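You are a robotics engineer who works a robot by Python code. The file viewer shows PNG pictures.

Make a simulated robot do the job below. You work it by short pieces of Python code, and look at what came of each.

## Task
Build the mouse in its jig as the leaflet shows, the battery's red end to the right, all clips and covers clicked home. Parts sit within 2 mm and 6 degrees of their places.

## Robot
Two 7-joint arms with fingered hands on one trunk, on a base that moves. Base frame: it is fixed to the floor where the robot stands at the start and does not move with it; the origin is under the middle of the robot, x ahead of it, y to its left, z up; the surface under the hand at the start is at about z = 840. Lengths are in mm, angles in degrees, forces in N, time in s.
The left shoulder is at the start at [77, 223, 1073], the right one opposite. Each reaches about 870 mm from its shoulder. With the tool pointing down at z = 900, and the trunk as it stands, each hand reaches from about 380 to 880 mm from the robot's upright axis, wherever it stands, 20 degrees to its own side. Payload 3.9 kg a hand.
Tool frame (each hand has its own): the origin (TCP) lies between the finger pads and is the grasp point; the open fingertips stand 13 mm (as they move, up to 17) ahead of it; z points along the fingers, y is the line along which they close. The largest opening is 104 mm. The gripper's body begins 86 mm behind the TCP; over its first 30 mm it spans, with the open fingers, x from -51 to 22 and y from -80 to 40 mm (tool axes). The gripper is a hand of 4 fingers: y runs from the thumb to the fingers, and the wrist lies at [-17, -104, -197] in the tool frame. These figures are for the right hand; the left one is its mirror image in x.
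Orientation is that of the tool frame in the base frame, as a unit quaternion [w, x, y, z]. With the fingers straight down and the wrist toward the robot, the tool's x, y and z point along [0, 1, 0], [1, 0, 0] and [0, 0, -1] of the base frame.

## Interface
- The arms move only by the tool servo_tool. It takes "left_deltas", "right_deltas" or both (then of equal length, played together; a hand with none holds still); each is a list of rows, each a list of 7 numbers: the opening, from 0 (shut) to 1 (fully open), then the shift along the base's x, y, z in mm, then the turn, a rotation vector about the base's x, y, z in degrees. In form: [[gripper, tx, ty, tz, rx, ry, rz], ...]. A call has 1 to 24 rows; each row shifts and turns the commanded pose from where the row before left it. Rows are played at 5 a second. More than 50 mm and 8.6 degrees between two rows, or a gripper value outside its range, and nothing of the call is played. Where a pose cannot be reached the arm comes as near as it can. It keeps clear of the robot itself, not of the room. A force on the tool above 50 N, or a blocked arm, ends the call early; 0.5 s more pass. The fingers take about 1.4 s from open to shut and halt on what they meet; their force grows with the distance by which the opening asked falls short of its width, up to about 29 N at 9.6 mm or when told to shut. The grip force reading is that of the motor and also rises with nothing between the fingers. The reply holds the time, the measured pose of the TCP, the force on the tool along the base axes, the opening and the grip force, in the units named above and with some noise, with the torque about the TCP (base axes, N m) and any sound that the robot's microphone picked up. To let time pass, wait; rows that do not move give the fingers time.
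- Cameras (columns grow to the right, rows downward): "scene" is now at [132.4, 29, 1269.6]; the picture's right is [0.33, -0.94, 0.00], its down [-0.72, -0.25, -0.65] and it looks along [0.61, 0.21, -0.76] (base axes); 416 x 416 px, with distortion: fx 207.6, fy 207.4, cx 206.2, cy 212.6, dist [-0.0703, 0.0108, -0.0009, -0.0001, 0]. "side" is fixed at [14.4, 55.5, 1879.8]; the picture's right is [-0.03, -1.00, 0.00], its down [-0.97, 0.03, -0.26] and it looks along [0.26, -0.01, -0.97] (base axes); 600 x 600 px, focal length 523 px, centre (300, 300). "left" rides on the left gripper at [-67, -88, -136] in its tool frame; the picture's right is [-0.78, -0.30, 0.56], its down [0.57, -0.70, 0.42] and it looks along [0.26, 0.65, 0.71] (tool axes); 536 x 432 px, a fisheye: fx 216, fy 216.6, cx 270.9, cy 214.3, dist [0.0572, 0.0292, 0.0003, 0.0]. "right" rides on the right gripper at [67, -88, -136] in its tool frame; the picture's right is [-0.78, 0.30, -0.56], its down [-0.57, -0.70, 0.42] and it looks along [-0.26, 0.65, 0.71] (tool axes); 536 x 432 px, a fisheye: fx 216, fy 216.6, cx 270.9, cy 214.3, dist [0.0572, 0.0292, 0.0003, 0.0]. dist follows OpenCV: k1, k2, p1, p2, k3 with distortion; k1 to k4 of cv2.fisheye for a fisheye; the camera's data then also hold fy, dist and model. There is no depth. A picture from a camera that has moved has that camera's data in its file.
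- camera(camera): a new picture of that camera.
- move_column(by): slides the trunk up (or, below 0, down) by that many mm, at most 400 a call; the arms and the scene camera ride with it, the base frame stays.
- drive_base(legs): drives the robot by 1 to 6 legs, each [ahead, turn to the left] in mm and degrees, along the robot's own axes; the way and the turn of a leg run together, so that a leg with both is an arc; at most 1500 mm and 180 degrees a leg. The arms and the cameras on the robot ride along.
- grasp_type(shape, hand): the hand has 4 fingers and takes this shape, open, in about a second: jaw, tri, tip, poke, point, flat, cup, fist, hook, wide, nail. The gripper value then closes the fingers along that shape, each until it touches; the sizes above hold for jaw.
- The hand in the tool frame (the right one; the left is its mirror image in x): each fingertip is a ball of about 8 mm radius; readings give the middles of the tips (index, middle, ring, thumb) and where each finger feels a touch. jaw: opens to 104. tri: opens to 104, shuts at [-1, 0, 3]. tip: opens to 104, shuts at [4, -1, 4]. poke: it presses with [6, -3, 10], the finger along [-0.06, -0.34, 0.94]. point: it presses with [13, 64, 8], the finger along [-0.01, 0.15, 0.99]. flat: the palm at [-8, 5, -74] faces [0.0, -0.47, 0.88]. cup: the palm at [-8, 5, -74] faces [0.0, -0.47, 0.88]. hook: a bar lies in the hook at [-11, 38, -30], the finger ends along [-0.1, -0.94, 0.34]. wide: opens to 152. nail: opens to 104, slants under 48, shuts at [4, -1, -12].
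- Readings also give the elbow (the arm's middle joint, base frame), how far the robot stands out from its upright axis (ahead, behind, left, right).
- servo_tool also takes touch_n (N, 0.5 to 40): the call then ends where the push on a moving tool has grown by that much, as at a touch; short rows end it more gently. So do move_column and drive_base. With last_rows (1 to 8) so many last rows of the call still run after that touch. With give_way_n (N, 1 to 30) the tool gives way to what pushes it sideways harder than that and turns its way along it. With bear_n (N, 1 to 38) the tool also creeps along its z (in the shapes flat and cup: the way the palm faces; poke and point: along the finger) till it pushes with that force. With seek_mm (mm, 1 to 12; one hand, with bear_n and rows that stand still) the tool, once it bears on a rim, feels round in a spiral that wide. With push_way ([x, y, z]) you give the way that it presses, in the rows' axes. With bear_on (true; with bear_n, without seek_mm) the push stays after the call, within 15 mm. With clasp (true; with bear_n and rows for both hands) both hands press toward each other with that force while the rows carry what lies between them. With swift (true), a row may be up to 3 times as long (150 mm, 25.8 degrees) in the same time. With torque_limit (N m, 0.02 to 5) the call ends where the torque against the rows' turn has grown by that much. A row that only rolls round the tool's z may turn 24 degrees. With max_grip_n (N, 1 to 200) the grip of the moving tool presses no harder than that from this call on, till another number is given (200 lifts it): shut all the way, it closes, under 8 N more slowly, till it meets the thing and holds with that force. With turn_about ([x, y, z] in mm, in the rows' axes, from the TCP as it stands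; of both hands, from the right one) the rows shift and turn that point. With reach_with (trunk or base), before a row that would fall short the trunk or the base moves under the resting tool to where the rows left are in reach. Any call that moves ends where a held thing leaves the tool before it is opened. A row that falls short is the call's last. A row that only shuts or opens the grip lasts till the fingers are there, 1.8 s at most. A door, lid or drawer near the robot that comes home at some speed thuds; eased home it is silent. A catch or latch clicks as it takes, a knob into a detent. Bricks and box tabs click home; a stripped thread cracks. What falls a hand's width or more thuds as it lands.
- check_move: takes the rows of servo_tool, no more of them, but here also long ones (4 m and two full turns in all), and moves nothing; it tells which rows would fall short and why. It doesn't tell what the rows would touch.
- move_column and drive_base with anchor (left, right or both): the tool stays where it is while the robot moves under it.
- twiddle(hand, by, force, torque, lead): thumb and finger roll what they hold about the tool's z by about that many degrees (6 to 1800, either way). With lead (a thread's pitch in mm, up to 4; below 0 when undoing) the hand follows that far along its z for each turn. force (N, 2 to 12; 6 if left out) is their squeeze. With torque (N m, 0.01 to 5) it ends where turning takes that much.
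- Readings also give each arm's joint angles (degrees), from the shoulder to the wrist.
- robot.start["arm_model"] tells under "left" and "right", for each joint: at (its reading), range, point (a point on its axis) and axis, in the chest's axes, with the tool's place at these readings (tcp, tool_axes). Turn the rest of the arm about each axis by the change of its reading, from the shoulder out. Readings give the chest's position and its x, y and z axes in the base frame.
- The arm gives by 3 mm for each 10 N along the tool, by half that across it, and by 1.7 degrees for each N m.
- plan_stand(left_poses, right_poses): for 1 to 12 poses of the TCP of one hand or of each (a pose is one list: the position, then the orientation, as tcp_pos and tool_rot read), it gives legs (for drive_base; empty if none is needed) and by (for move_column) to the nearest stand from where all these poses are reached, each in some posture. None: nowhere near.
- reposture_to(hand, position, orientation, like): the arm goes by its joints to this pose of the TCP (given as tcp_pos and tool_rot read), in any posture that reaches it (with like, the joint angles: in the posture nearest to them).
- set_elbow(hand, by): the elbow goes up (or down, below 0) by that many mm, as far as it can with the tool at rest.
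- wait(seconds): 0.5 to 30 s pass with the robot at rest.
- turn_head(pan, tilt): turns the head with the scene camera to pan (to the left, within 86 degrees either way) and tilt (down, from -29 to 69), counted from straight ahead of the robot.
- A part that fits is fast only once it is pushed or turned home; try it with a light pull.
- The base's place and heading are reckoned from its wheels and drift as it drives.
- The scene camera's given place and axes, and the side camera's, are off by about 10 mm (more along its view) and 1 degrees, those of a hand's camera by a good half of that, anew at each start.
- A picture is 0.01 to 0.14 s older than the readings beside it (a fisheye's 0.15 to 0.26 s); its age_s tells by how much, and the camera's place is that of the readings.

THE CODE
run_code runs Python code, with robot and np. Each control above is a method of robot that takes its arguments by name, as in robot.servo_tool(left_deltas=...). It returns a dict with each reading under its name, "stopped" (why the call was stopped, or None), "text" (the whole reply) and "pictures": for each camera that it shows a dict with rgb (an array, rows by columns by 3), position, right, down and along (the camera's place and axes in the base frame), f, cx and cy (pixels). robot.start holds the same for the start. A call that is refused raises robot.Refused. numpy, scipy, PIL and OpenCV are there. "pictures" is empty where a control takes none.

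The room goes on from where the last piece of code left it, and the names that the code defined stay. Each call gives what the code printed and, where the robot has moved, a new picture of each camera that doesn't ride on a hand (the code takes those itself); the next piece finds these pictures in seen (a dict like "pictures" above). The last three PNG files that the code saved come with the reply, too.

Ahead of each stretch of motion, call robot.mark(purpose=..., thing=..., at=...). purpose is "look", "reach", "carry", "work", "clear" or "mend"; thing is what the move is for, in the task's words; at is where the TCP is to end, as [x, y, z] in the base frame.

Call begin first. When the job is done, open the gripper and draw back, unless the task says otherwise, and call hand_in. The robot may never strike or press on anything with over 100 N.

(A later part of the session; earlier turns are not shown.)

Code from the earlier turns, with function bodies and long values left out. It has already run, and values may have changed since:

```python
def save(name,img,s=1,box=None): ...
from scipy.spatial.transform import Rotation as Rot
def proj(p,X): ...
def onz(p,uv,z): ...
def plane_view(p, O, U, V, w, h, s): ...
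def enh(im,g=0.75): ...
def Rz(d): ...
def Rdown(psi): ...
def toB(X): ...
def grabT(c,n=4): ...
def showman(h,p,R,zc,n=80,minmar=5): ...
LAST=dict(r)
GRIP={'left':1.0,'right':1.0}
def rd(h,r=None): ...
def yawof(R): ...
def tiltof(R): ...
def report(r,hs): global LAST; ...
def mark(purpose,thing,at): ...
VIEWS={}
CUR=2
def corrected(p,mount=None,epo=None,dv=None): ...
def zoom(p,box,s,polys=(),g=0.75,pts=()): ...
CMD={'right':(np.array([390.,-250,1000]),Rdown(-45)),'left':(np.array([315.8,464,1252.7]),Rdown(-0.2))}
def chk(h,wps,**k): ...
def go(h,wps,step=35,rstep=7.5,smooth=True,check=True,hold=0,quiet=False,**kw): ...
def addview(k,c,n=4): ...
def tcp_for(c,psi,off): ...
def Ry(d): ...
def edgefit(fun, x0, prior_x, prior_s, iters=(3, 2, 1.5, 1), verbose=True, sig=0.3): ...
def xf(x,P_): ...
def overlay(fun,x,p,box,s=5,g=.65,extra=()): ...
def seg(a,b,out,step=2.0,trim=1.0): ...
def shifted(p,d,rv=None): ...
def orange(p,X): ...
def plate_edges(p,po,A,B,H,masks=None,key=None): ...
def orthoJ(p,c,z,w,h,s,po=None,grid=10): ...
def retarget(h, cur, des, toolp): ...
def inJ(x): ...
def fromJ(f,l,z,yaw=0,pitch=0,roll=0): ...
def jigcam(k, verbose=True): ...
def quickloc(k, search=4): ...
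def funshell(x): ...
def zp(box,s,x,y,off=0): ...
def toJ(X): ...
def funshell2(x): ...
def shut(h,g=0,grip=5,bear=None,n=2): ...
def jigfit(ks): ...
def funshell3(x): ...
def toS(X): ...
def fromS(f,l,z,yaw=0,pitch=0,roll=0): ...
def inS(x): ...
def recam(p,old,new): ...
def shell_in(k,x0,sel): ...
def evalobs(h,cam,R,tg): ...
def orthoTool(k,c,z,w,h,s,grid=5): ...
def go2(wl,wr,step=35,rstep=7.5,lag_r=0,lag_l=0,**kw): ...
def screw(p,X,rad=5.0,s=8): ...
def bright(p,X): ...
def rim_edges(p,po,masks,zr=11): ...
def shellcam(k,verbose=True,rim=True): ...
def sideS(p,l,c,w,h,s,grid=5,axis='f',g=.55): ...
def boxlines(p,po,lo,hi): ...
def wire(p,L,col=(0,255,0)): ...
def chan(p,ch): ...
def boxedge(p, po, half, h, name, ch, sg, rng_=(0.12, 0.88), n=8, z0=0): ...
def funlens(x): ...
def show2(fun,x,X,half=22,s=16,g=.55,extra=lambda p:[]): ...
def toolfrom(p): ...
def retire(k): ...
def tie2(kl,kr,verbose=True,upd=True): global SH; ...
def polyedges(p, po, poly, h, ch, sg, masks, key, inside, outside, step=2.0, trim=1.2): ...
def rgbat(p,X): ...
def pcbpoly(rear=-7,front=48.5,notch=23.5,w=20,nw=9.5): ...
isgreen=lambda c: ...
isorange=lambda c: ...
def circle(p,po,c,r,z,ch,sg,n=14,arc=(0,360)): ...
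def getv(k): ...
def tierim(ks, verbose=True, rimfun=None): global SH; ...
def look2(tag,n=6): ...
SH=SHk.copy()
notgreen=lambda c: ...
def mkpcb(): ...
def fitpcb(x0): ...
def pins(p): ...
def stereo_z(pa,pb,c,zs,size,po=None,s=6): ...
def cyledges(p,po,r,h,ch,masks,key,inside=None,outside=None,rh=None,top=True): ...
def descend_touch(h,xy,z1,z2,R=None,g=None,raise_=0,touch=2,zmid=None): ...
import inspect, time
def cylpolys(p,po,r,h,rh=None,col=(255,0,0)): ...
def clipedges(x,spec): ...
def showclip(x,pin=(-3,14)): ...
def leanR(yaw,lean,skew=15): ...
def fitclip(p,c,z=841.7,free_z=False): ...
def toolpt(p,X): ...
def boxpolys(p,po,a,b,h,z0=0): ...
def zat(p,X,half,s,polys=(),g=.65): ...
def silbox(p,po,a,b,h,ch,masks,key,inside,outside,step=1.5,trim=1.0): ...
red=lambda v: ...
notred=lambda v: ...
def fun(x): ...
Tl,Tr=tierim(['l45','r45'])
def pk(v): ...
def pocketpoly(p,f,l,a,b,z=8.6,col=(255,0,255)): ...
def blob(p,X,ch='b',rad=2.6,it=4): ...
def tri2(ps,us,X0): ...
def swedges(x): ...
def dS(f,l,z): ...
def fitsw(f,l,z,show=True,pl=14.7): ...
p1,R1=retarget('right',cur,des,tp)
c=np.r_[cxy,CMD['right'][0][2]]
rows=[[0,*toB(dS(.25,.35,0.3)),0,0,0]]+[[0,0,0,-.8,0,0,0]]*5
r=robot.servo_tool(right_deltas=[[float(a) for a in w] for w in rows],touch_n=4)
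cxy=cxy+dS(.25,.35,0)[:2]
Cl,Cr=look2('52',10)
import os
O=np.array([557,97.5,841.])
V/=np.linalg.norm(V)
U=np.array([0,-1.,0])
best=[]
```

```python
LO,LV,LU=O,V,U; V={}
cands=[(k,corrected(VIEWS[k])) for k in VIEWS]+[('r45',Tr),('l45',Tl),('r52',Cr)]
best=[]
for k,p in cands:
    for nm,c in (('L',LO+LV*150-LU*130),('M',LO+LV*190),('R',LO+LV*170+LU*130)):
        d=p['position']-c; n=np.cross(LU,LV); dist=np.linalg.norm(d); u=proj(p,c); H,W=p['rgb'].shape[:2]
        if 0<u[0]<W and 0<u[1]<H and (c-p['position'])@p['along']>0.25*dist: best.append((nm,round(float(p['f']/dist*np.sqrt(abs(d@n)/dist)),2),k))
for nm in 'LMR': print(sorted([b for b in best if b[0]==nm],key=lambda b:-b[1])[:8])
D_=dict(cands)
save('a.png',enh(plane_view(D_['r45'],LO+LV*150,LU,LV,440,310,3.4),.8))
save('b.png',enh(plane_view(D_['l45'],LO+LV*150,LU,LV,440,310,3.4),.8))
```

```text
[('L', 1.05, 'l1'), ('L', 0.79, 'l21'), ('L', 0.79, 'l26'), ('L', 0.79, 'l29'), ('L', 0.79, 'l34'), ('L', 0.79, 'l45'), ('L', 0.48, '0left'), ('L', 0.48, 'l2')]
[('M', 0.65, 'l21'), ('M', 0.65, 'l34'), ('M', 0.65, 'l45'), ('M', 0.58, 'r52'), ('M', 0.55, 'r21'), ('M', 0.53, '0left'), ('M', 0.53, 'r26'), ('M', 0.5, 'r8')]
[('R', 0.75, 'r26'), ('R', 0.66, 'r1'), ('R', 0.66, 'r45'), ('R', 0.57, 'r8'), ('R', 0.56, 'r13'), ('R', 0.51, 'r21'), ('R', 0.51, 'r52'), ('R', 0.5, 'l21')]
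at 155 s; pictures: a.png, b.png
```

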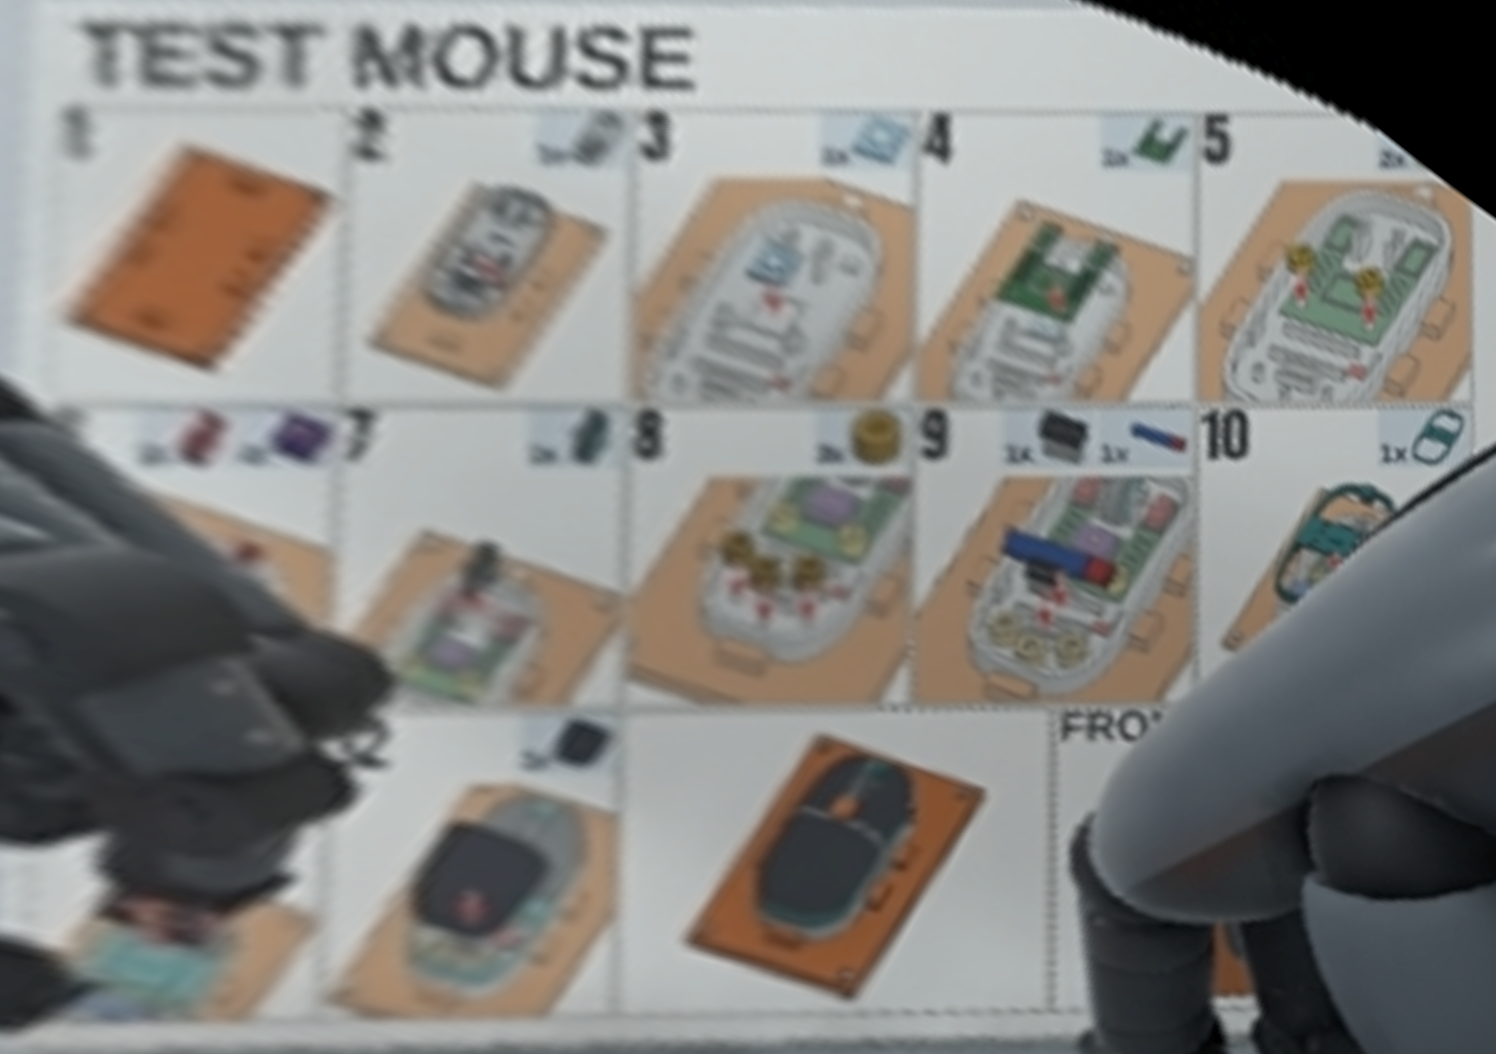

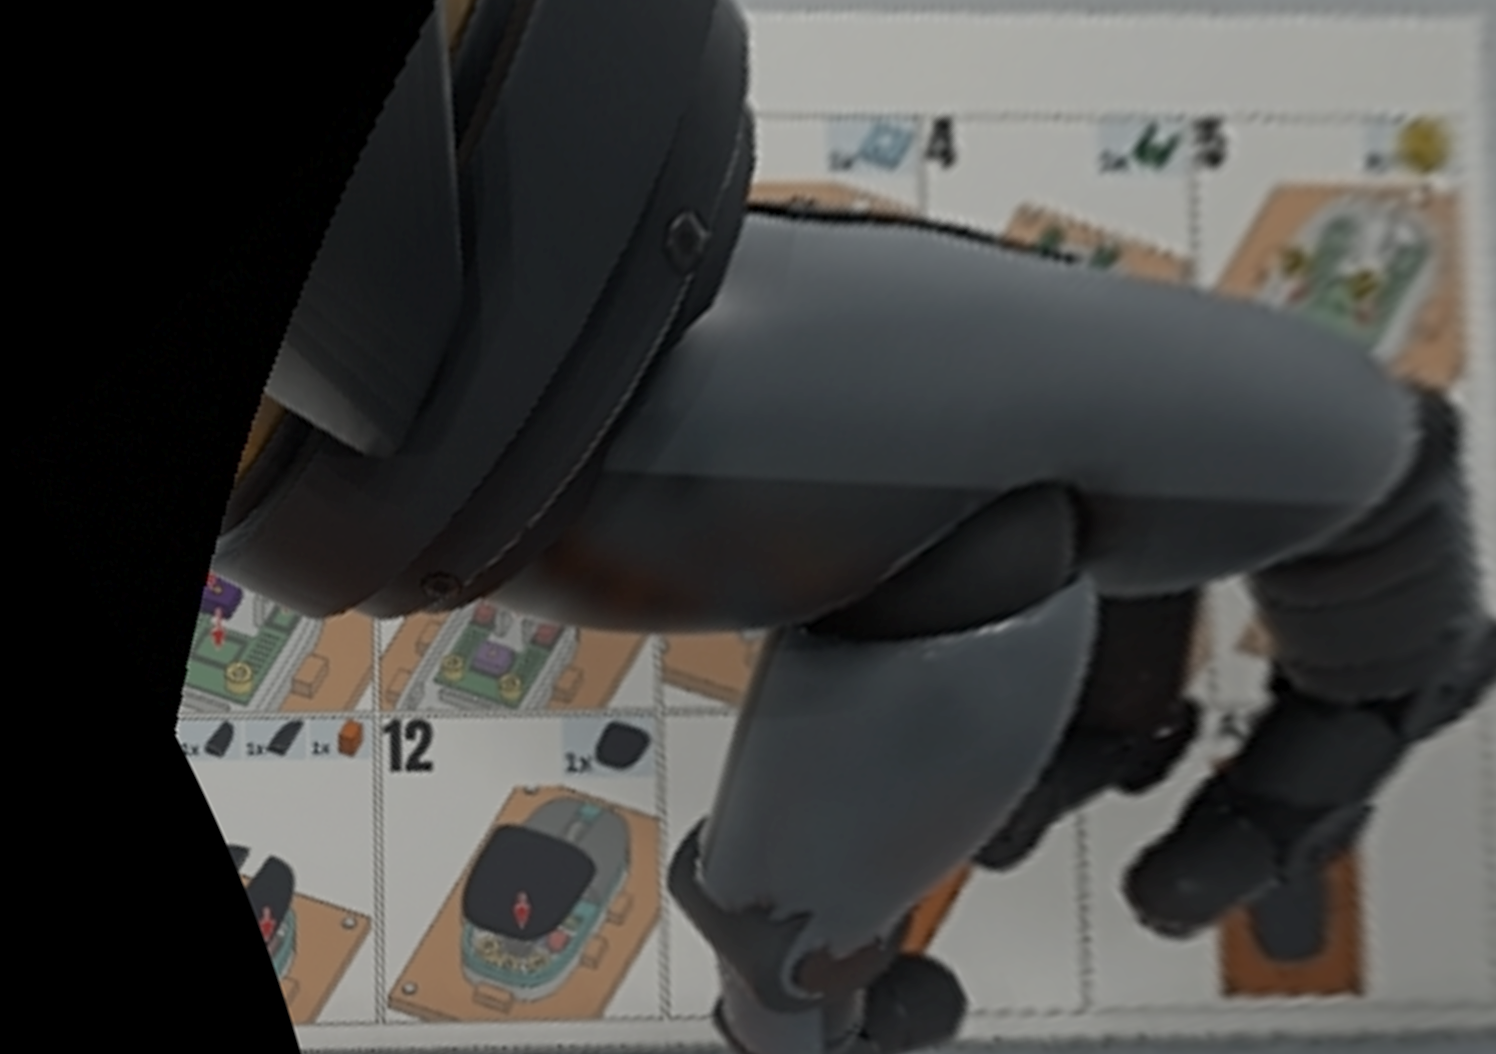

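```python
sd=corrected(VIEWS['0side'])
W=np.array([475.7,-118,855.7])+Rdown(58)@[-17,-104,-197]; print(W,proj(sd,W))
for uv in [(385,160),(380,150),(384,170),(330,198)]:
    print(uv,[np.round(onz(sd,uv,z)).ravel() for z in (1030,1070,1110)])
cB2=np.array([329.5,-273,840.3]); RB2=Rdown(68); pB2=tcp_for(cB2,RB2,(4.0,-1.7,-4.6))
print('wrist',pB2+RB2@[-17,-104,-197])
showman('right',pB2,RB2,1163.8)
print(sorted(os.listdir('pics'))[-12:])
```

```text
[ 435.00521415 -215.20562949 1052.7       ] [361.39518554 169.69775316]
(385, 160) [array([ 449., -271., 1030.]), array([ 430., -256., 1070.]), array([ 410., -241., 1110.])]
(380, 150) [array([ 472., -270., 1030.]), array([ 451., -255., 1070.]), array([ 430., -240., 1110.])]
(384, 170) [array([ 431., -261., 1030.]), array([ 412., -246., 1070.]), array([ 393., -232., 1110.])]
(330, 198) [array([ 413., -148., 1030.]), array([ 395., -138., 1070.]), array([ 377., -129., 1110.])]
wrist [ 310.64860644 -375.71764678 1032.7       ]
   mar 15 [  85  100 -115  100  149  -46  -89] elb [  37 -344 1249] minv -376 maxv -150
   mar 23 [ 44 101 -69 101 141 -49 -82] elb [  16 -354 1222] minv -376 maxv -155
   mar 38 [  2  93 -19 101 126 -56 -73] elb [ -14 -362 1169] minv -375 maxv -159
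   mar 41 [ -7  70   5 103 103 -74 -64] elb [ -40 -346 1064] minv -375 maxv -154
   mar 18 [ -1  44  18 103  80 -97 -63] elb [ -21 -279  960] minv -375 maxv -133
   mar 10 [  87    8  121   83  -65 -105 -145] elb [ 263  -56 1146] minv -376 maxv -55
   mar 18 [  82   99 -129   91  -15   47   65] elb [  34 -347 1239] minv -385 maxv -150
   mar 46 [ 57 101 -99  90 -22  49  71] elb [  21 -353 1220] minv -391 maxv -154
   mar 47 [ 37 100 -76  89 -26  51  74] elb [  12 -357 1205] minv -394 maxv -156
   mar 50 [ 18  97 -53  87 -33  54  79] elb [   1 -360 1184] minv -398 maxv -158
   mar 55 [  2  88 -27  84 -48  60  87] elb [ -16 -361 1141] minv -400 maxv -159
   mar 41 [ -4  70  -3  81 -71  74  95] elb [ -30 -345 1063] minv -389 maxv -154
   mar 23 [ -1  50  16  81 -95  92  97] elb [ -20 -299  983] minv -376 maxv -139
   mar  5 [   8   29   35   83 -121  110   91] elb [  19 -229  926] minv -376 maxv -115
   mar 10 [ 89   7 129 104 109 105  14] elb [ 263  -47 1149] minv -376 maxv -46
['951_right.json', '951_right.png', '952_right.json', '952_right.png', '953_right.json', '953_right.png', '954_right.json', '954_right.png', '955_scene.json', '955_scene.png', '955_side.json', '955_side.png']
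at 155 s; pictures: none, as the robot has not moved
```

```python
def tiltR(R,az,ang):
    # the hand's top leans toward azimuth az by ang
    a=np.radians(az); return Rot.from_rotvec(np.radians(ang)*np.array([-np.sin(a),np.cos(a),0])).as_matrix()@R
RB2=tiltR(Rdown(68),79,3); pB2=tcp_for(cB2,RB2,(4.0,-1.7,-4.6)); print('wrist',pB2+RB2@[-17,-104,-197])
def release(h,g,up=14,thing='part',first=4):
    c=CMD[h][0].copy(); mark('clear',thing,c+[0,0,up])
    rows=[[g,0,0,0,0,0,0],[g,0,0,first,0,0,0],[g,0,0,up-first,0,0,0]]
    r=robot.servo_tool(**{h+'_deltas':rows}); GRIP[h]=g; CMD[h]=(c+[0,0,up],CMD[h][1]); report(r,[h]); return CMD[h][0].copy()
c=CMD['right'][0].copy(); CMD_=CMD['right']; CMD['right']=(c+[0,0,14],CMD_[1])
wps=[(c+[0,-15,40],None,0.13),(pB2+[10,45,50],RB2,0.17),(pB2+[0,0,20],RB2,0.17,20)]
ok=chk('right',wps); CMD['right']=CMD_
assert ok
release('right',0.105,thing='red switch')
mark('reach','red switch',pB2+[0,0,20])
go('right',wps,hold=2)
def view(k,cam,n=8):
    addview(k,cam,n); quickloc(k); p=corrected(VIEWS[k]); retire(k); return p
p=view('r53','right'); q=view('l53','left')
masks={}
def fun(x): return silbox(p,np.r_[x[:2],841.7,x[2],0,0],6.25,2.8,5.9,'r',masks,0,lambda v:v[:,0]>-1,lambda v:v[:,0]>-1)
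x0=np.r_[cB2[:2],79]; xsw=edgefit(fun,x0,x0,np.array([2,2,5]),iters=(3,2,1.5,1))
c_=np.round(proj(p,cB2+[0,0,4])).astype(int); box=np.array([c_[0]-25,c_[1]-25,c_[0]+25,c_[1]+25])
save('a.png',np.hstack([overlay(fun,xsw,p,box,14),zat(q,xf(SH,[10,0,8]),50,7)]))
```

```text
wrist [ 312.59725326 -365.69272796 1037.90163293]
16 rows: every row is in reach
right t=156.4 p=[381.9  45.2 870.2] cam-p=[381.   44.5 870.6] yaw -11.4 tilt [-0.09 -5.9 ] F=[ 0.  -0.5  0.5] M=[-0.04  0.01  0.  ] w=11.4 gf=0.0 q [ 47  52 -70 128  23 -95  91] elb [ 157 -259 1057] chest z 1163.8
  >> right joints allow a turn about the tool's z of: [70.0, -190.0]
right t=160.3 p=[ 332.7 -270.6  856.9] cam-p=[ 332.9 -269.8  857. ] yaw 67.5 tilt [-0.72 -2.73] F=[0.6 0.4 0.5] M=[ 0.02 -0.02  0.  ] w=16.4 gf=0.0 q [ 37 103 -57 105 135 -50 -74] elb [   4 -355 1226] chest z 1163.8
  >> left_mean force: [0.03, 0.26, 0.42]
  >> right_mean force: [-0.24, -0.06, -0.12]
  >> right joints allow a turn about the tool's z of: [30.0, -140.0]
   cmd [ 333.8 -273.2  855.7] out [403.0, 570.0]
r53 dv [-0.5  -0.21  1.45 -0.01  0.03 -0.05] 53 ['sNR']
l53 dv [-1.46  0.56  0.51  0.02  0.01  0.  ] 12 ['sFL', 'tNR']
x [ 330.09 -273.03   77.17] 
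sd [0.11 0.17 1.56]
edges [(8, 8, 0.1), (3, 3, 0.11), (8, 8, 0.06), (3, 3, 0.14)]
at 160 s; pictures: scene, side, a.png
```

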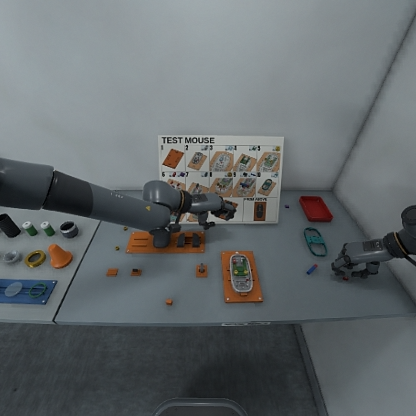

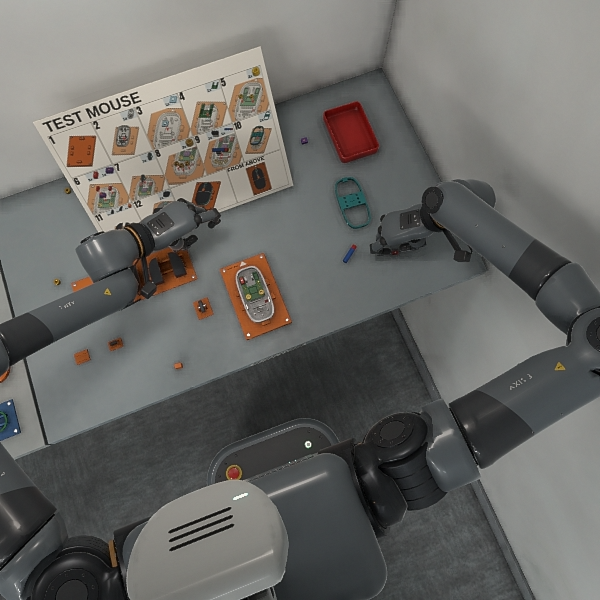

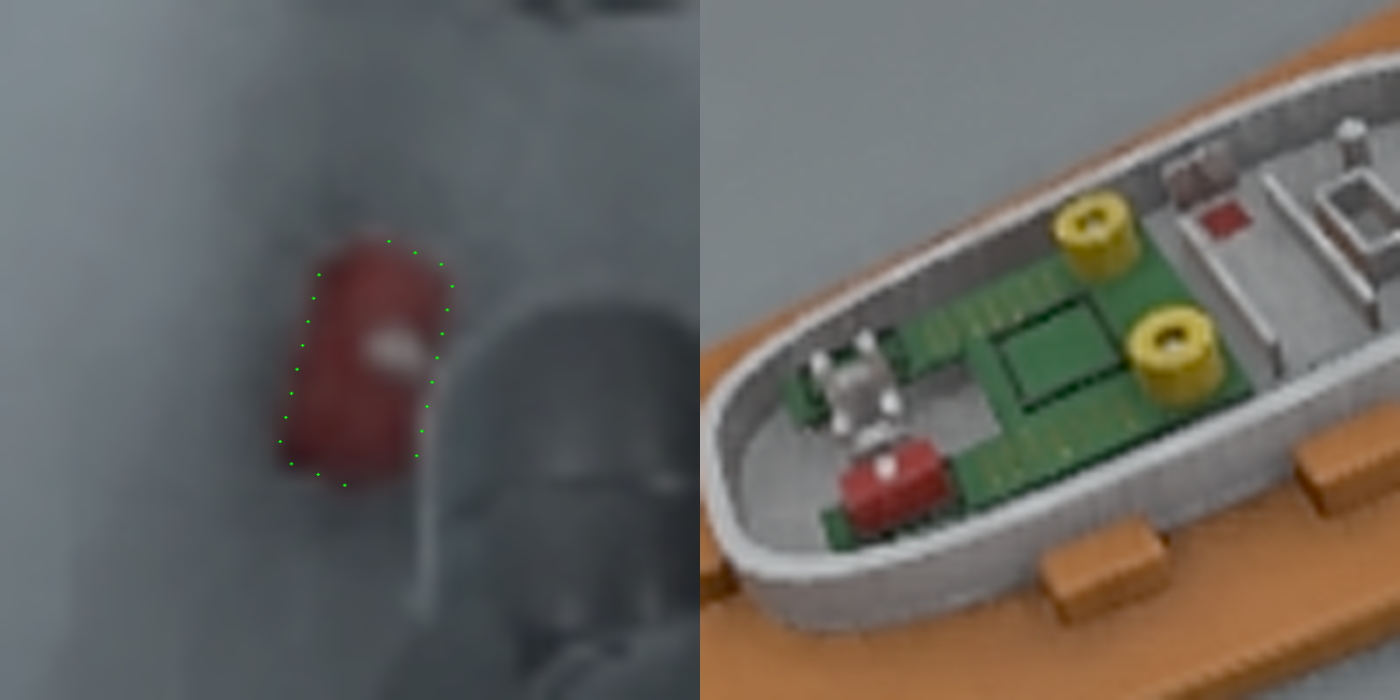

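```python
s_=grabT('side',4); s_['ep']=CUR; s_=corrected(s_)
print([np.round(onz(s_,(494,195),z)).ravel() for z in (1030,1060,1090)])
tp,tR=toolfrom(p); print('tool',tp,yawof(tR),tiltof(tR),'cmd',CMD['right'][0],'rd',rd('right')[0])
wall=[(proj(s_,np.array([[u,-446+7*u/360,z] for u in range(0,500,20)])),col) for z,col in ((1060,(255,0,0)),(1090,(255,255,0)),(1200,(0,255,0)))]
save('a.png',zoom(s_,np.array([400,130,600,400]),4,wall,g=.8))
save('b.png',enh(p['rgb'],.7),2)
```

```text
[array([ 311., -428., 1030.]), array([ 301., -411., 1060.]), array([ 291., -394., 1090.])]
tool [ 332.38601172 -270.10871909  858.40108448] 67.48424031689223 [-0.75 -2.74] cmd [ 333.79939345 -273.15975425  855.65891235] rd [ 332.67251117 -270.55816438  856.9       ]
at 160 s; pictures: a.png, b.png
```

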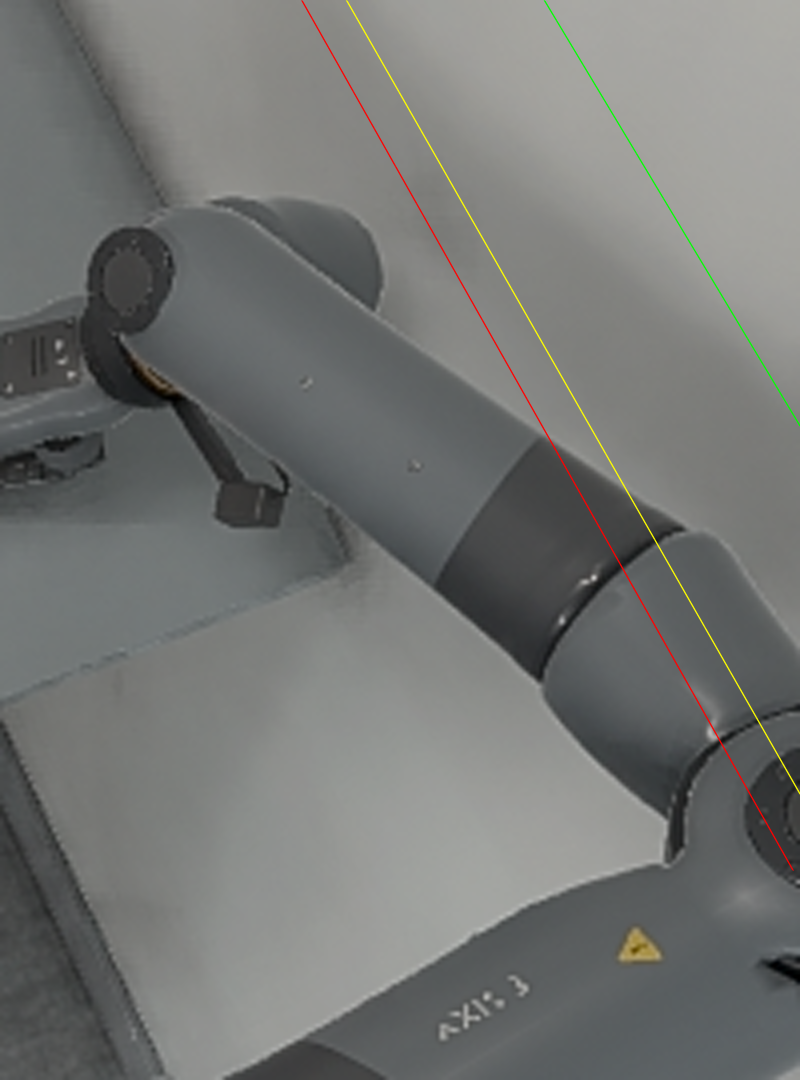

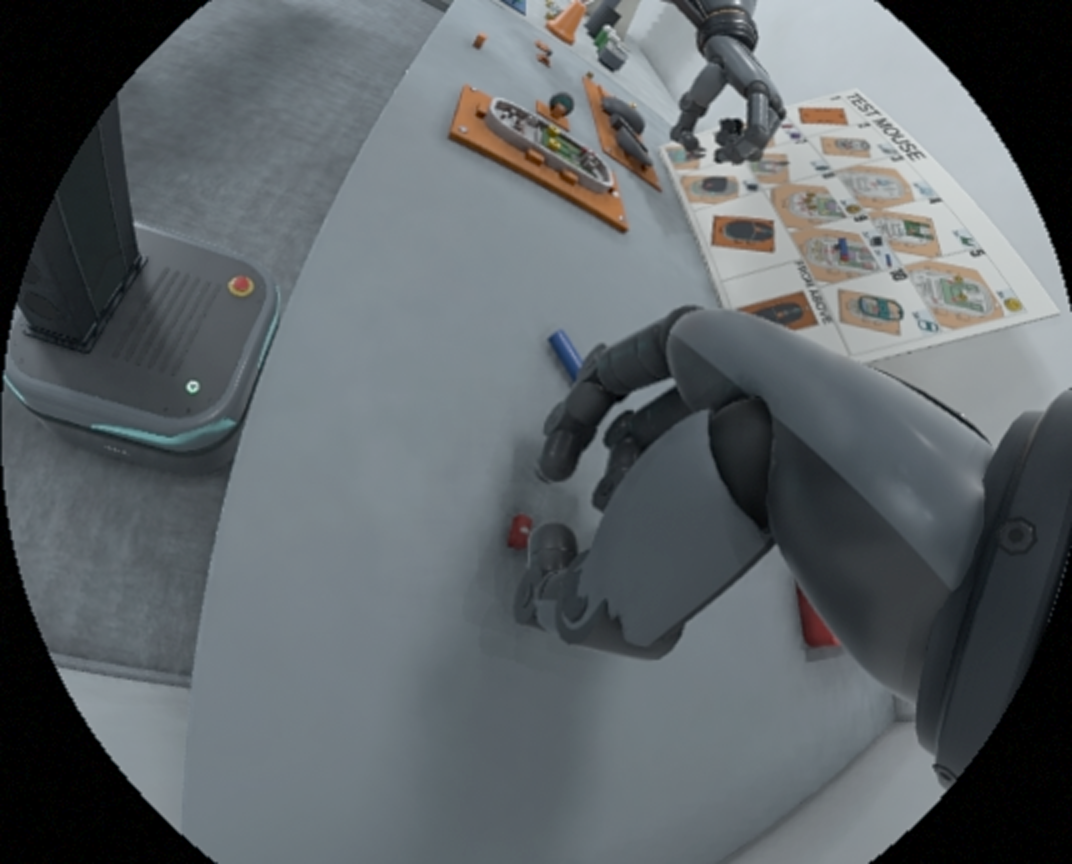

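```python
dy=78.2-11-yawof(tR); print(dy)
want=tcp_for(np.r_[xsw[:2],841.7],Rz(dy)@tR,(3.8,-1.7,-5.5)); d=want-tp; print('d',d)
tgt=CMD['right'][0]+d*[0.8,0.5,1]+[0,0,1.2]
mark('reach','red switch',tgt+[0,0,2.5])
r=descend_touch('right',tgt[:2],tgt[2]+3,tgt[2]-5,R=Rz(dy)@RB2,touch=2)
time.sleep(.3)
addview('r54','right',8); p=corrected(VIEWS['r54']); retire('r54'); tp,tR=toolfrom(p)
pc=tp+tR@[3.8,-1.7,-5.5]; print('pinch',pc,yawof(tR)); print(LAST['right_fingertips'][::3])
po=np.r_[pc[:2],pc[2]-0.3,yawof(tR)+11,0,0]
save('a.png',np.hstack([zat(p,pc,22,16),zat(p,pc,22,16,boxpolys(p,po,6.3,2.85,6.2))]))
```

```text
-0.2842403168922232
d [  1.79460191  -3.09451155 -22.25456066]
right t=162.6 p=[ 334.8 -272.6  835.8] cam-p=[ 334.4 -271.4  836.6] yaw 67.4 tilt [-0.58 -2.75] F=[0.3 0.2 1.9] M=[ 0.04 -0.04 -0.01] w=17.1 gf=0.2 q [ 35 100 -58 103 134 -49 -75] elb [  11 -357 1213] chest z 1163.8
  >> right_touch: [[9.3, 14.8, -5.0], -, -, -]
  >> right joints allow a turn about the tool's z of: [30.0, -140.0]
  >> stopped in row 9 (right hand): the force on the tool changed by as much as was asked; the commanded pose now lies on the row's line, as far along as the tool got
  STOPPED: stopped in row 9 (right hand): the force on the tool changed by as much as was asked; the commanded pose now lies on the row's line, as far along as the tool got
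pinch [ 330.2922974  -271.21042619  842.16582779] 67.3989354665902
[[9.4, 14.4, -12.0], [-0.4, -17.5, -11.9]]
at 163 s; pictures: scene, side, a.png
```

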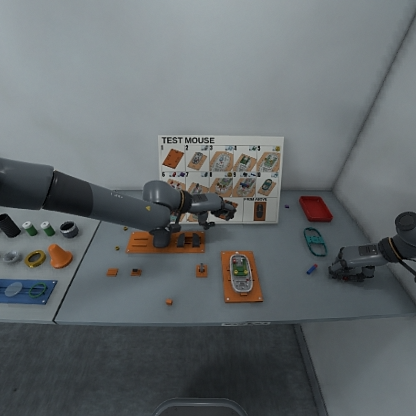

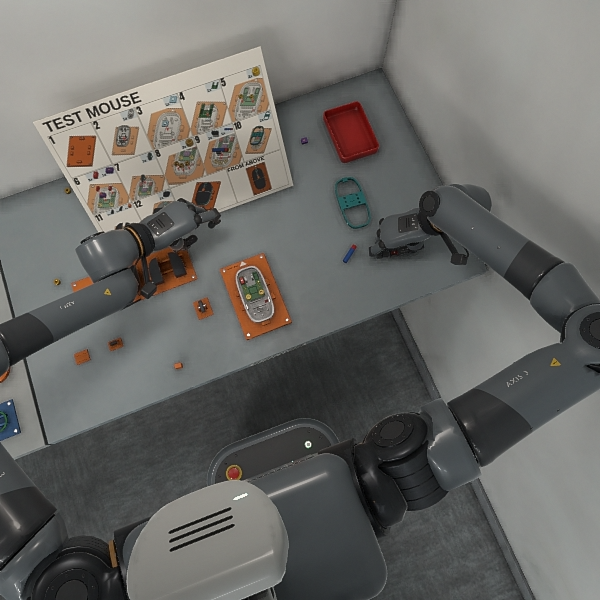

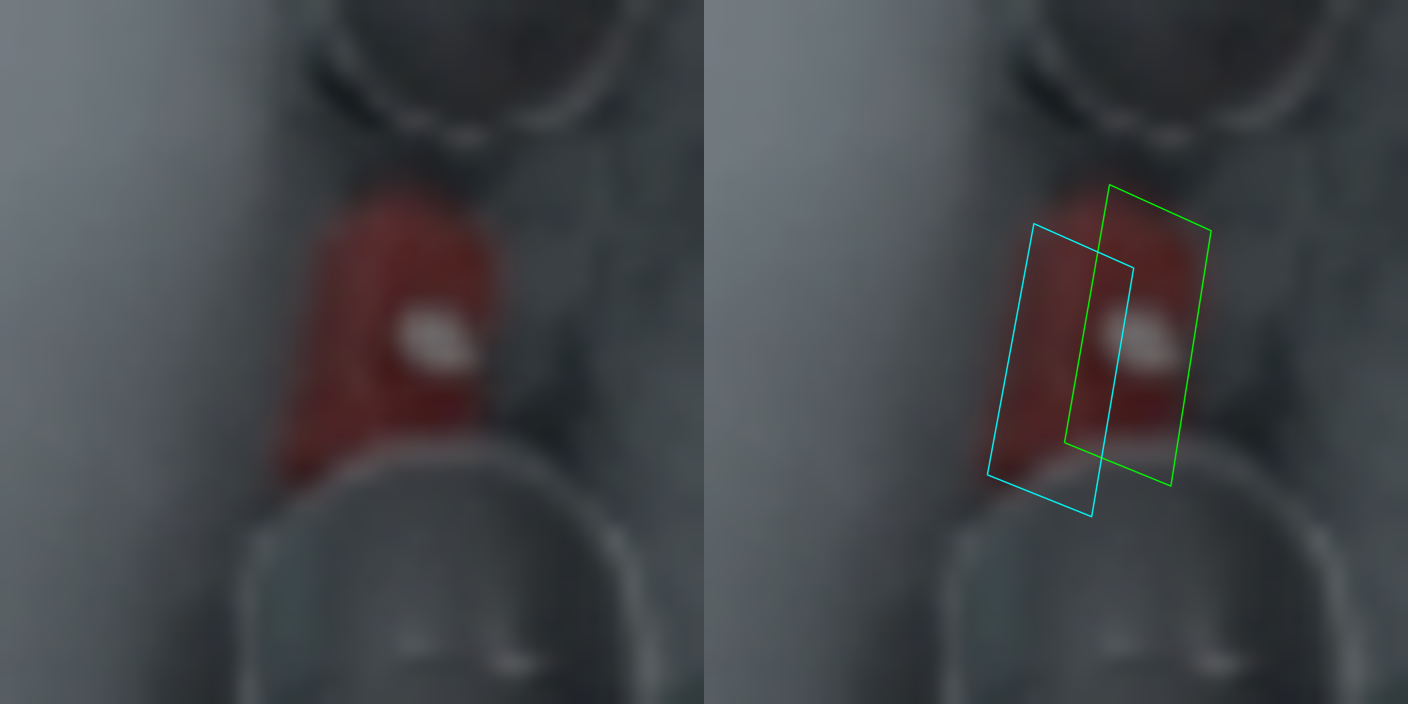

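```python
dl=CMD['right'][1]@np.array([.5,0,0]); dl[2]=3.0
r=robot.servo_tool(right_deltas=[[0.17,*[float(a) for a in toB(dl)],0,0,0],[0,0,0,0,0,0,0],[0,0,0,0,0,0,0]],max_grip_n=5); GRIP['right']=0; report(r,['right'])
CMD['right']=(CMD['right'][0]+dl,CMD['right'][1])
assert 5<r['right_width']<9
RS=Rz(SH[3]-10.7-yawof(CMD['right'][1]))@CMD['right'][1]
pP=tcp_for(xf(SH,[35.3,-15.1,13.0]),RS,(4.2,-2.0,-0.9))+[0.5,-2.2,0]; print(pP)
c=CMD['right'][0]
wps=[(c+[0,1,16],None,None,8),(c+[5,50,55],None),(pP+[0,-15,30],RS),(pP+[0,0,16],RS),(pP,RS,None,8)]
assert chk('right',wps)
mark('carry','red switch',pP)
go('right',wps,hold=3)
Cl,Cr=look2('55',10)
tp,tR=toolfrom(Cr); pc=toS(tp+tR@[4.2,-2.0,-0.9]); print(pc)
po=fromS(*pc)
save('a.png',np.vstack([np.hstack([zat(p,po[:3],20,14,g=.55),zat(p,po[:3],20,14,boxpolys(p,po,6.35,2.9,6.4)+pocketpoly(p,35.5,-15,6.9,3.35),g=.55)]) for p in (Cl,Cr)]))
```

```text
right t=164.1 p=[ 334.  -271.8  838.4] cam-p=[ 332.9 -271.5  839.5] yaw 67.4 tilt [-0.61 -2.86] F=[ 0.5 -0.3  1.7] M=[-0.01 -0.03 -0.01] w=6.7 gf=4.4 q [ 35 101 -58 104 134 -49 -75] elb [   8 -356 1216] chest z 1163.9
  >> left_mean force: [-0.26, -0.08, 0.24]
  >> right_mean force: [-0.08, 0.07, 1.08]
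  >> right_touch: [[3.9, 3.4, -4.8], -, -, [3.2, -9.1, -4.8]]
  >> right joints allow a turn about the tool's z of: [30.0, -140.0]
[381.33414247  13.67496969 861.15336928]
20 rows: every row is in reach
right t=168.8 p=[380.6  15.4 860. ] cam-p=[380.7  17.4 862.9] yaw -11.1 tilt [-2.87  0.14] F=[-0.2  0.1 -0.5] M=[ 0.01 -0.03  0.04] w=7.2 gf=5.5 q [ 42  61 -65 131  28 -85  90] elb [ 127 -296 1072] chest z 1163.9
  >> left_mean force: [-0.17, -0.13, 0.13]
  >> right_mean force: [-0.08, 0.15, -0.39]
  >> right_touch: [[4.7, 3.7, -5.4], -, -, [2.2, -9.0, -4.3]]
  >> right joints allow a turn about the tool's z of: [80.0, -210.0]
   cmd [381.3  13.7 861.2] out [403.0, 507.0]
l55 dv [-1.21  0.54  0.36  0.03  0.    0.  ] 12 ['sFL', 'tNR']
r55 dv [-0.51 -0.37 -1.09 -0.03  0.06 -0.01] 21 ['batt', 'sFL', 'sNL', 'sNR', 'tNR']
tie [[-0.18, -0.2, -0.53], [-0.08, -0.57, -0.49]] [45, 66, 116, 64, 56, 116] shell [-0.19 -0.5   0.84 -1.12]
[ 34.39 -14.72  13.13]
at 169 s; pictures: scene, side, a.png
```

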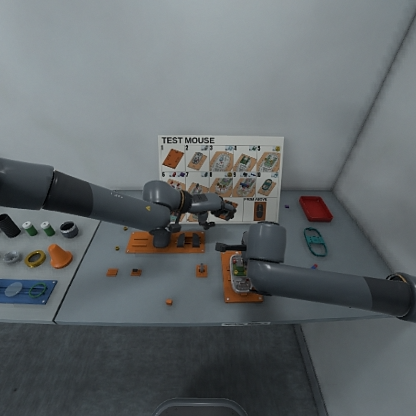

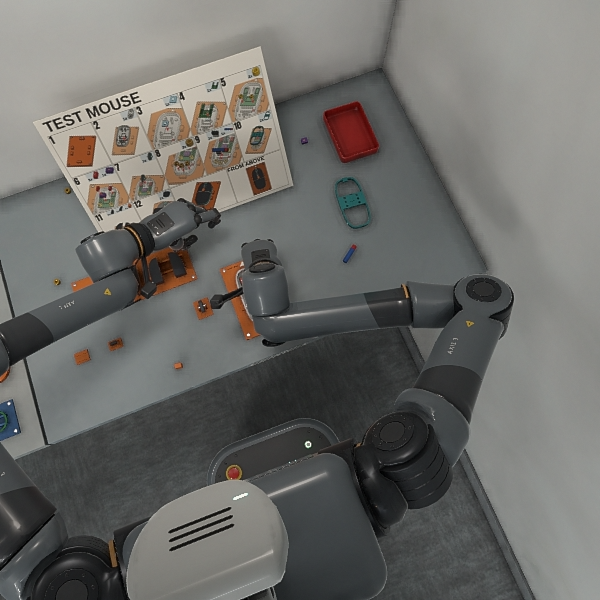

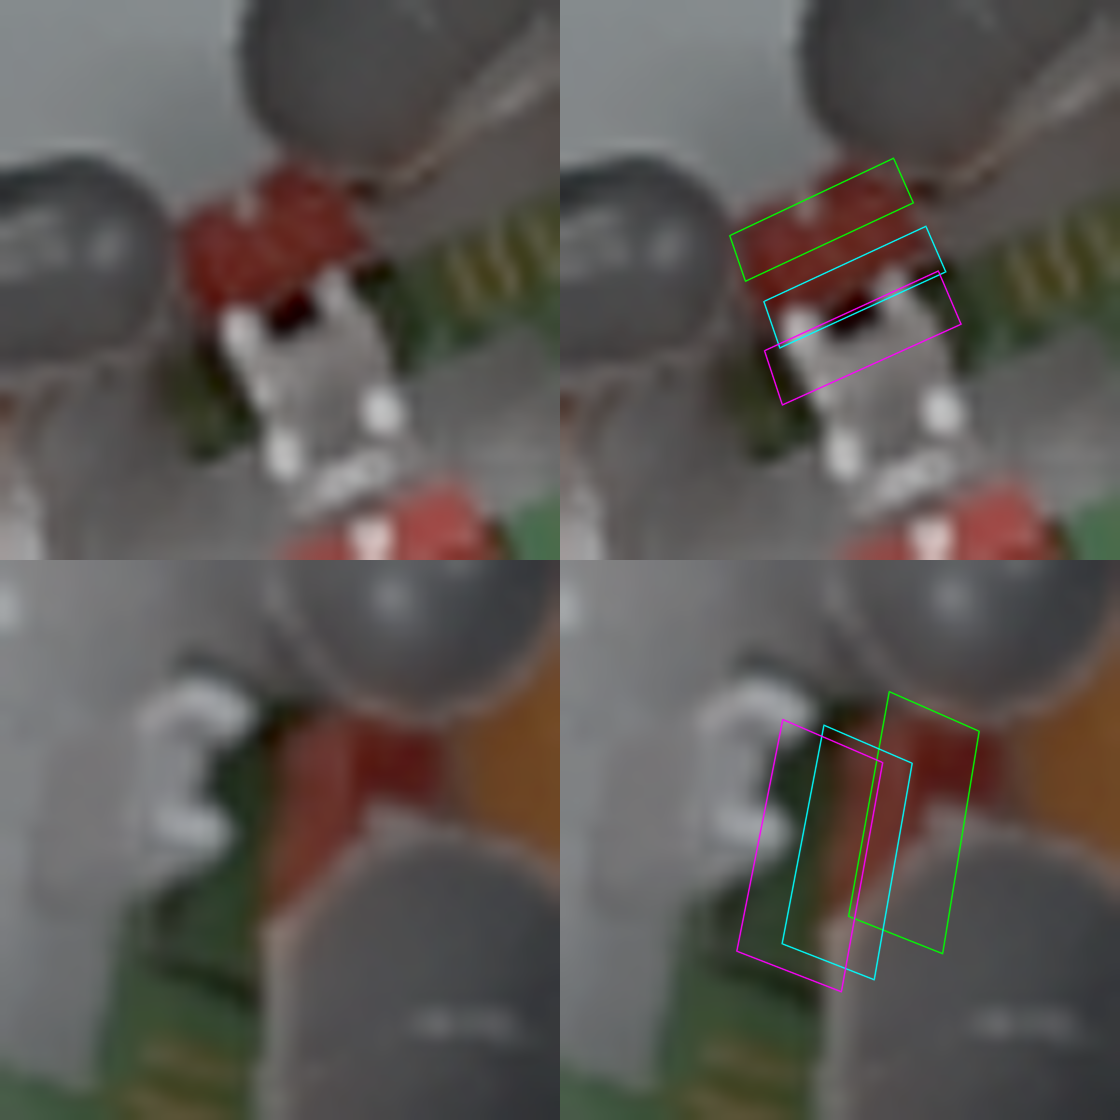

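```python
def swedges2(x):
    po=np.r_[xf(SH,x[:3]),SH[3]+x[3],x[4],x[5]]; hf=(x[6],x[7]); h=x[8]
    return [boxedge(Cl,po,hf,h,'LU','r',-1,(.42,.58),3),boxedge(Cl,po,hf,h,'LU','r',-1,(.03,.1),2),boxedge(Cl,po,hf,h,'LB','r',-1,(.15,.7),4),boxedge(Cl,po,hf,h,'LF','r',-1,(.15,.8),4),
            boxedge(Cl,po,hf,h,'RT','r',-1,(.15,.3),3),boxedge(Cl,po,hf,h,'RT','r',-1,(.68,.85),3),
            boxedge(Cr,po,hf,h,'LU','r',-1,(.15,.9)),boxedge(Cr,po,hf,h,'RT','r',-1,(.6,.85),4),boxedge(Cr,po,hf,h,'LTx','y',1,(.6,.85),4),boxedge(Cr,po,hf,h,'LF','r',-1,(.15,.7),4)]
def showsw(x,fun,pl):
    po=np.r_[xf(SH,x[:3]),SH[3]+x[3],x[4],x[5]]; rows_=[]
    for p in (Cl,Cr):
        c_=np.round(proj(p,po[:3]+[0,0,3])).astype(int); box=np.array([c_[0]-16,c_[1]-16,c_[0]+16,c_[1]+16])
        w=chan(p,'r'); q=dict(p); q['rgb']=np.repeat(np.clip(w*5+40,0,255)[...,None],3,2).astype(np.uint8)
        rows_.append(np.hstack([overlay(fun,x,p,box,15,.5),zoom(p,box,15,boxpolys(p,po,x[6],x[7],x[8]),g=.5,pts=[(proj(p,xf(po,[0,0,6.9])),(255,255,0))]),zoom(q,box,15,boxpolys(p,po,x[6],x[7],x[8]),g=1)]))
    save('a.png',np.vstack(rows_))
x0=np.r_[34.6,-16,14.2,0,0,-8,6.35,2.9,6.4]
x=edgefit(swedges2,x0,x0,np.array([2,2,2,4,6,15,.05,.05,.1]),iters=(2,1.5,1,1)); xs=x.copy(); showsw(x,swedges2,-15)
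```

```text
x [ 34.64 -16.87  12.76   0.39   1.     0.81   6.35   2.88   6.38] 
sd [0.22 0.26 0.3  2.13 2.49 2.24 0.05 0.05 0.09]
edges [(3, 3, 0.02), (2, 2, 0.07), (4, 4, 0.06), (4, 4, 0.12), (3, 3, 0.01), (3, 3, 0.1), (8, 8, 0.1), (3, 4, 0.15), (4, 4, 0.13), (4, 4, 0.12)]
at 169 s; pictures: a.png
```

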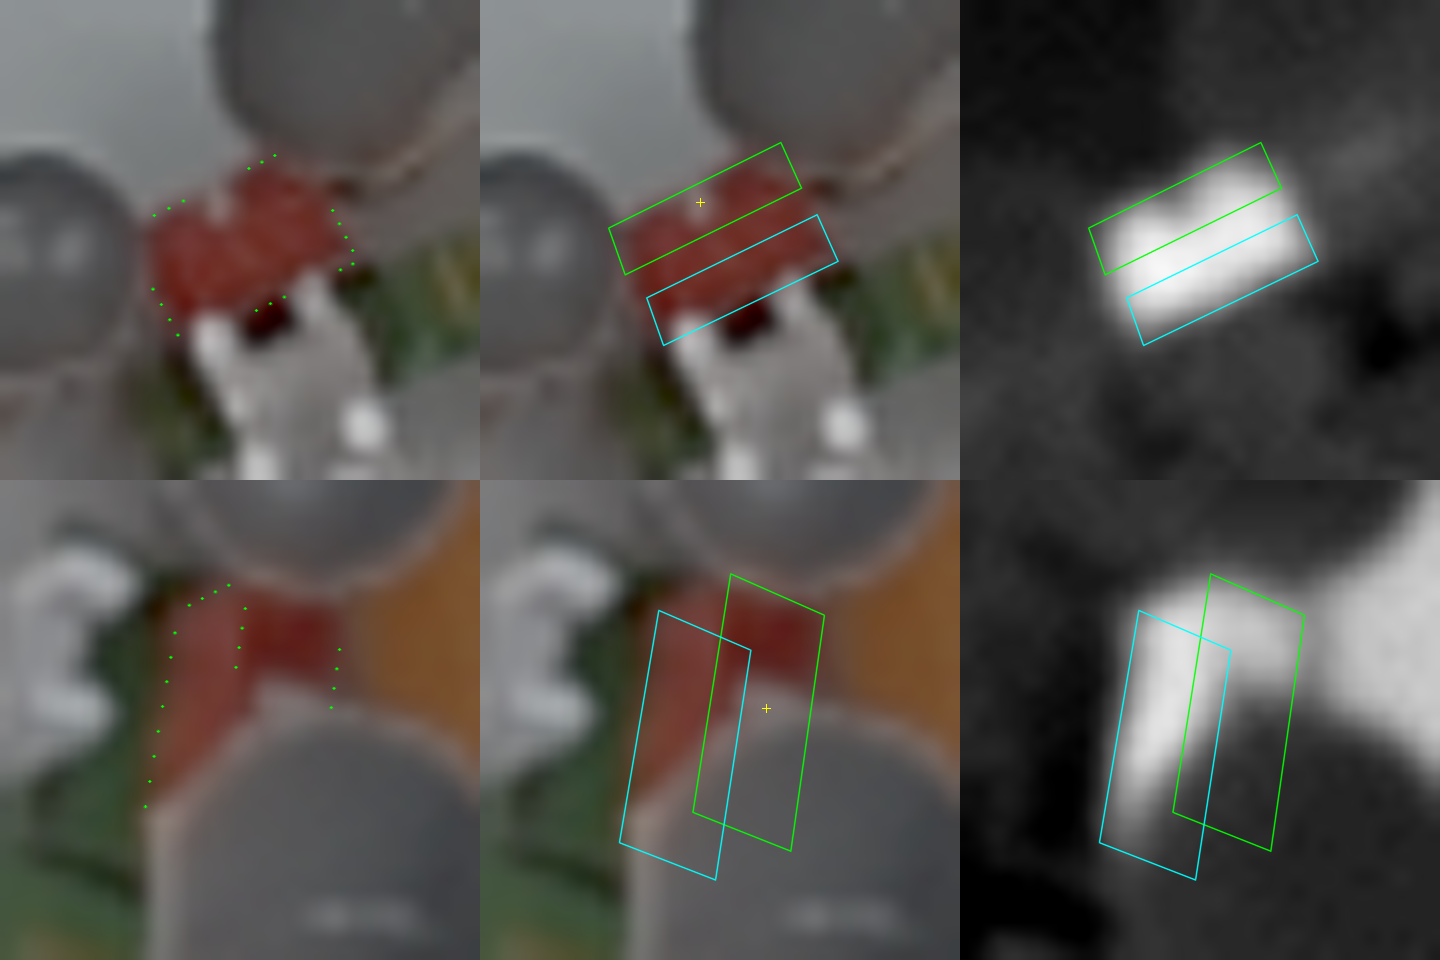

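```python
c=CMD['right'][0].copy()
mark('carry','red switch',c+dS(.7,1.9,-5))
go('right',[(c+dS(.7,1.95,-2.0),None,None,1.5)],hold=3,touch_n=2)
Cl,Cr=look2('56',10)
tp,tR=toolfrom(Cr); pc=toS(tp+tR@[4.2,-2.0,-0.9]); print(pc)
x0=np.r_[pc+[.25,-2.15,-.37],0,0,0,6.35,2.9,6.4]
def swedges3(x): return swedges2(x)[1:]
x=edgefit(swedges3,x0,x0,np.array([.5,.5,.5,4,6,8,.05,.05,.1]),iters=(1.5,1,1)); xs=x.copy(); showsw(x,swedges3,-15)
```

```text
right t=170.1 p=[383.   16.8 858.6] cam-p=[381.3  17.8 858.2] yaw -11.1 tilt [-2.91  0.16] F=[ 0.6 -0.4 -0.3] M=[-0.03  0.02  0.  ] w=7.2 gf=5.3 q [ 43  61 -66 130  28 -84  90] elb [ 131 -291 1073] chest z 1164.6
  >> left_mean force: [0.35, -0.08, 0.08]
  >> right_mean force: [0.24, 0.07, -0.07]
  >> right_touch: [[4.3, 4.5, -4.9], -, -, [1.5, -9.3, -4.8]]
  >> right joints allow a turn about the tool's z of: [80.0, -210.0]
   cmd [382.   15.6 859.2] out [403.0, 505.0]
l56 dv [-1.33  0.49  0.42  0.02 -0.   -0.  ] 12 ['sFL', 'tNR']
r56 dv [ 0.17  0.5   1.55 -0.03  0.01  0.05] 21 ['batt', 'sFL', 'sNL', 'sNR', 'tNR']
tie [[-0.37, 0.38, -0.63], [-0.27, 0.03, -0.46]] [42, 65, 114, 66, 56, 121] shell [ 0.12 -0.71  0.84 -1.34]
[ 35.63 -13.06  11.2 ]
x [ 35.87 -15.33  11.2    1.12   0.41  -0.69   6.36   2.91   6.41] 
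sd [0.24 0.23 0.36 2.03 2.98 2.14 0.05 0.05 0.1 ]
edges [(2, 2, 0.52), (4, 4, 0.29), (4, 4, 0.33), (3, 3, 0.6), (3, 3, 0.97), (8, 8, 0.06), (4, 4, 0.24), (4, 4, 0.11), (4, 4, 0.01)]
at 170 s; pictures: scene, side, a.png
```

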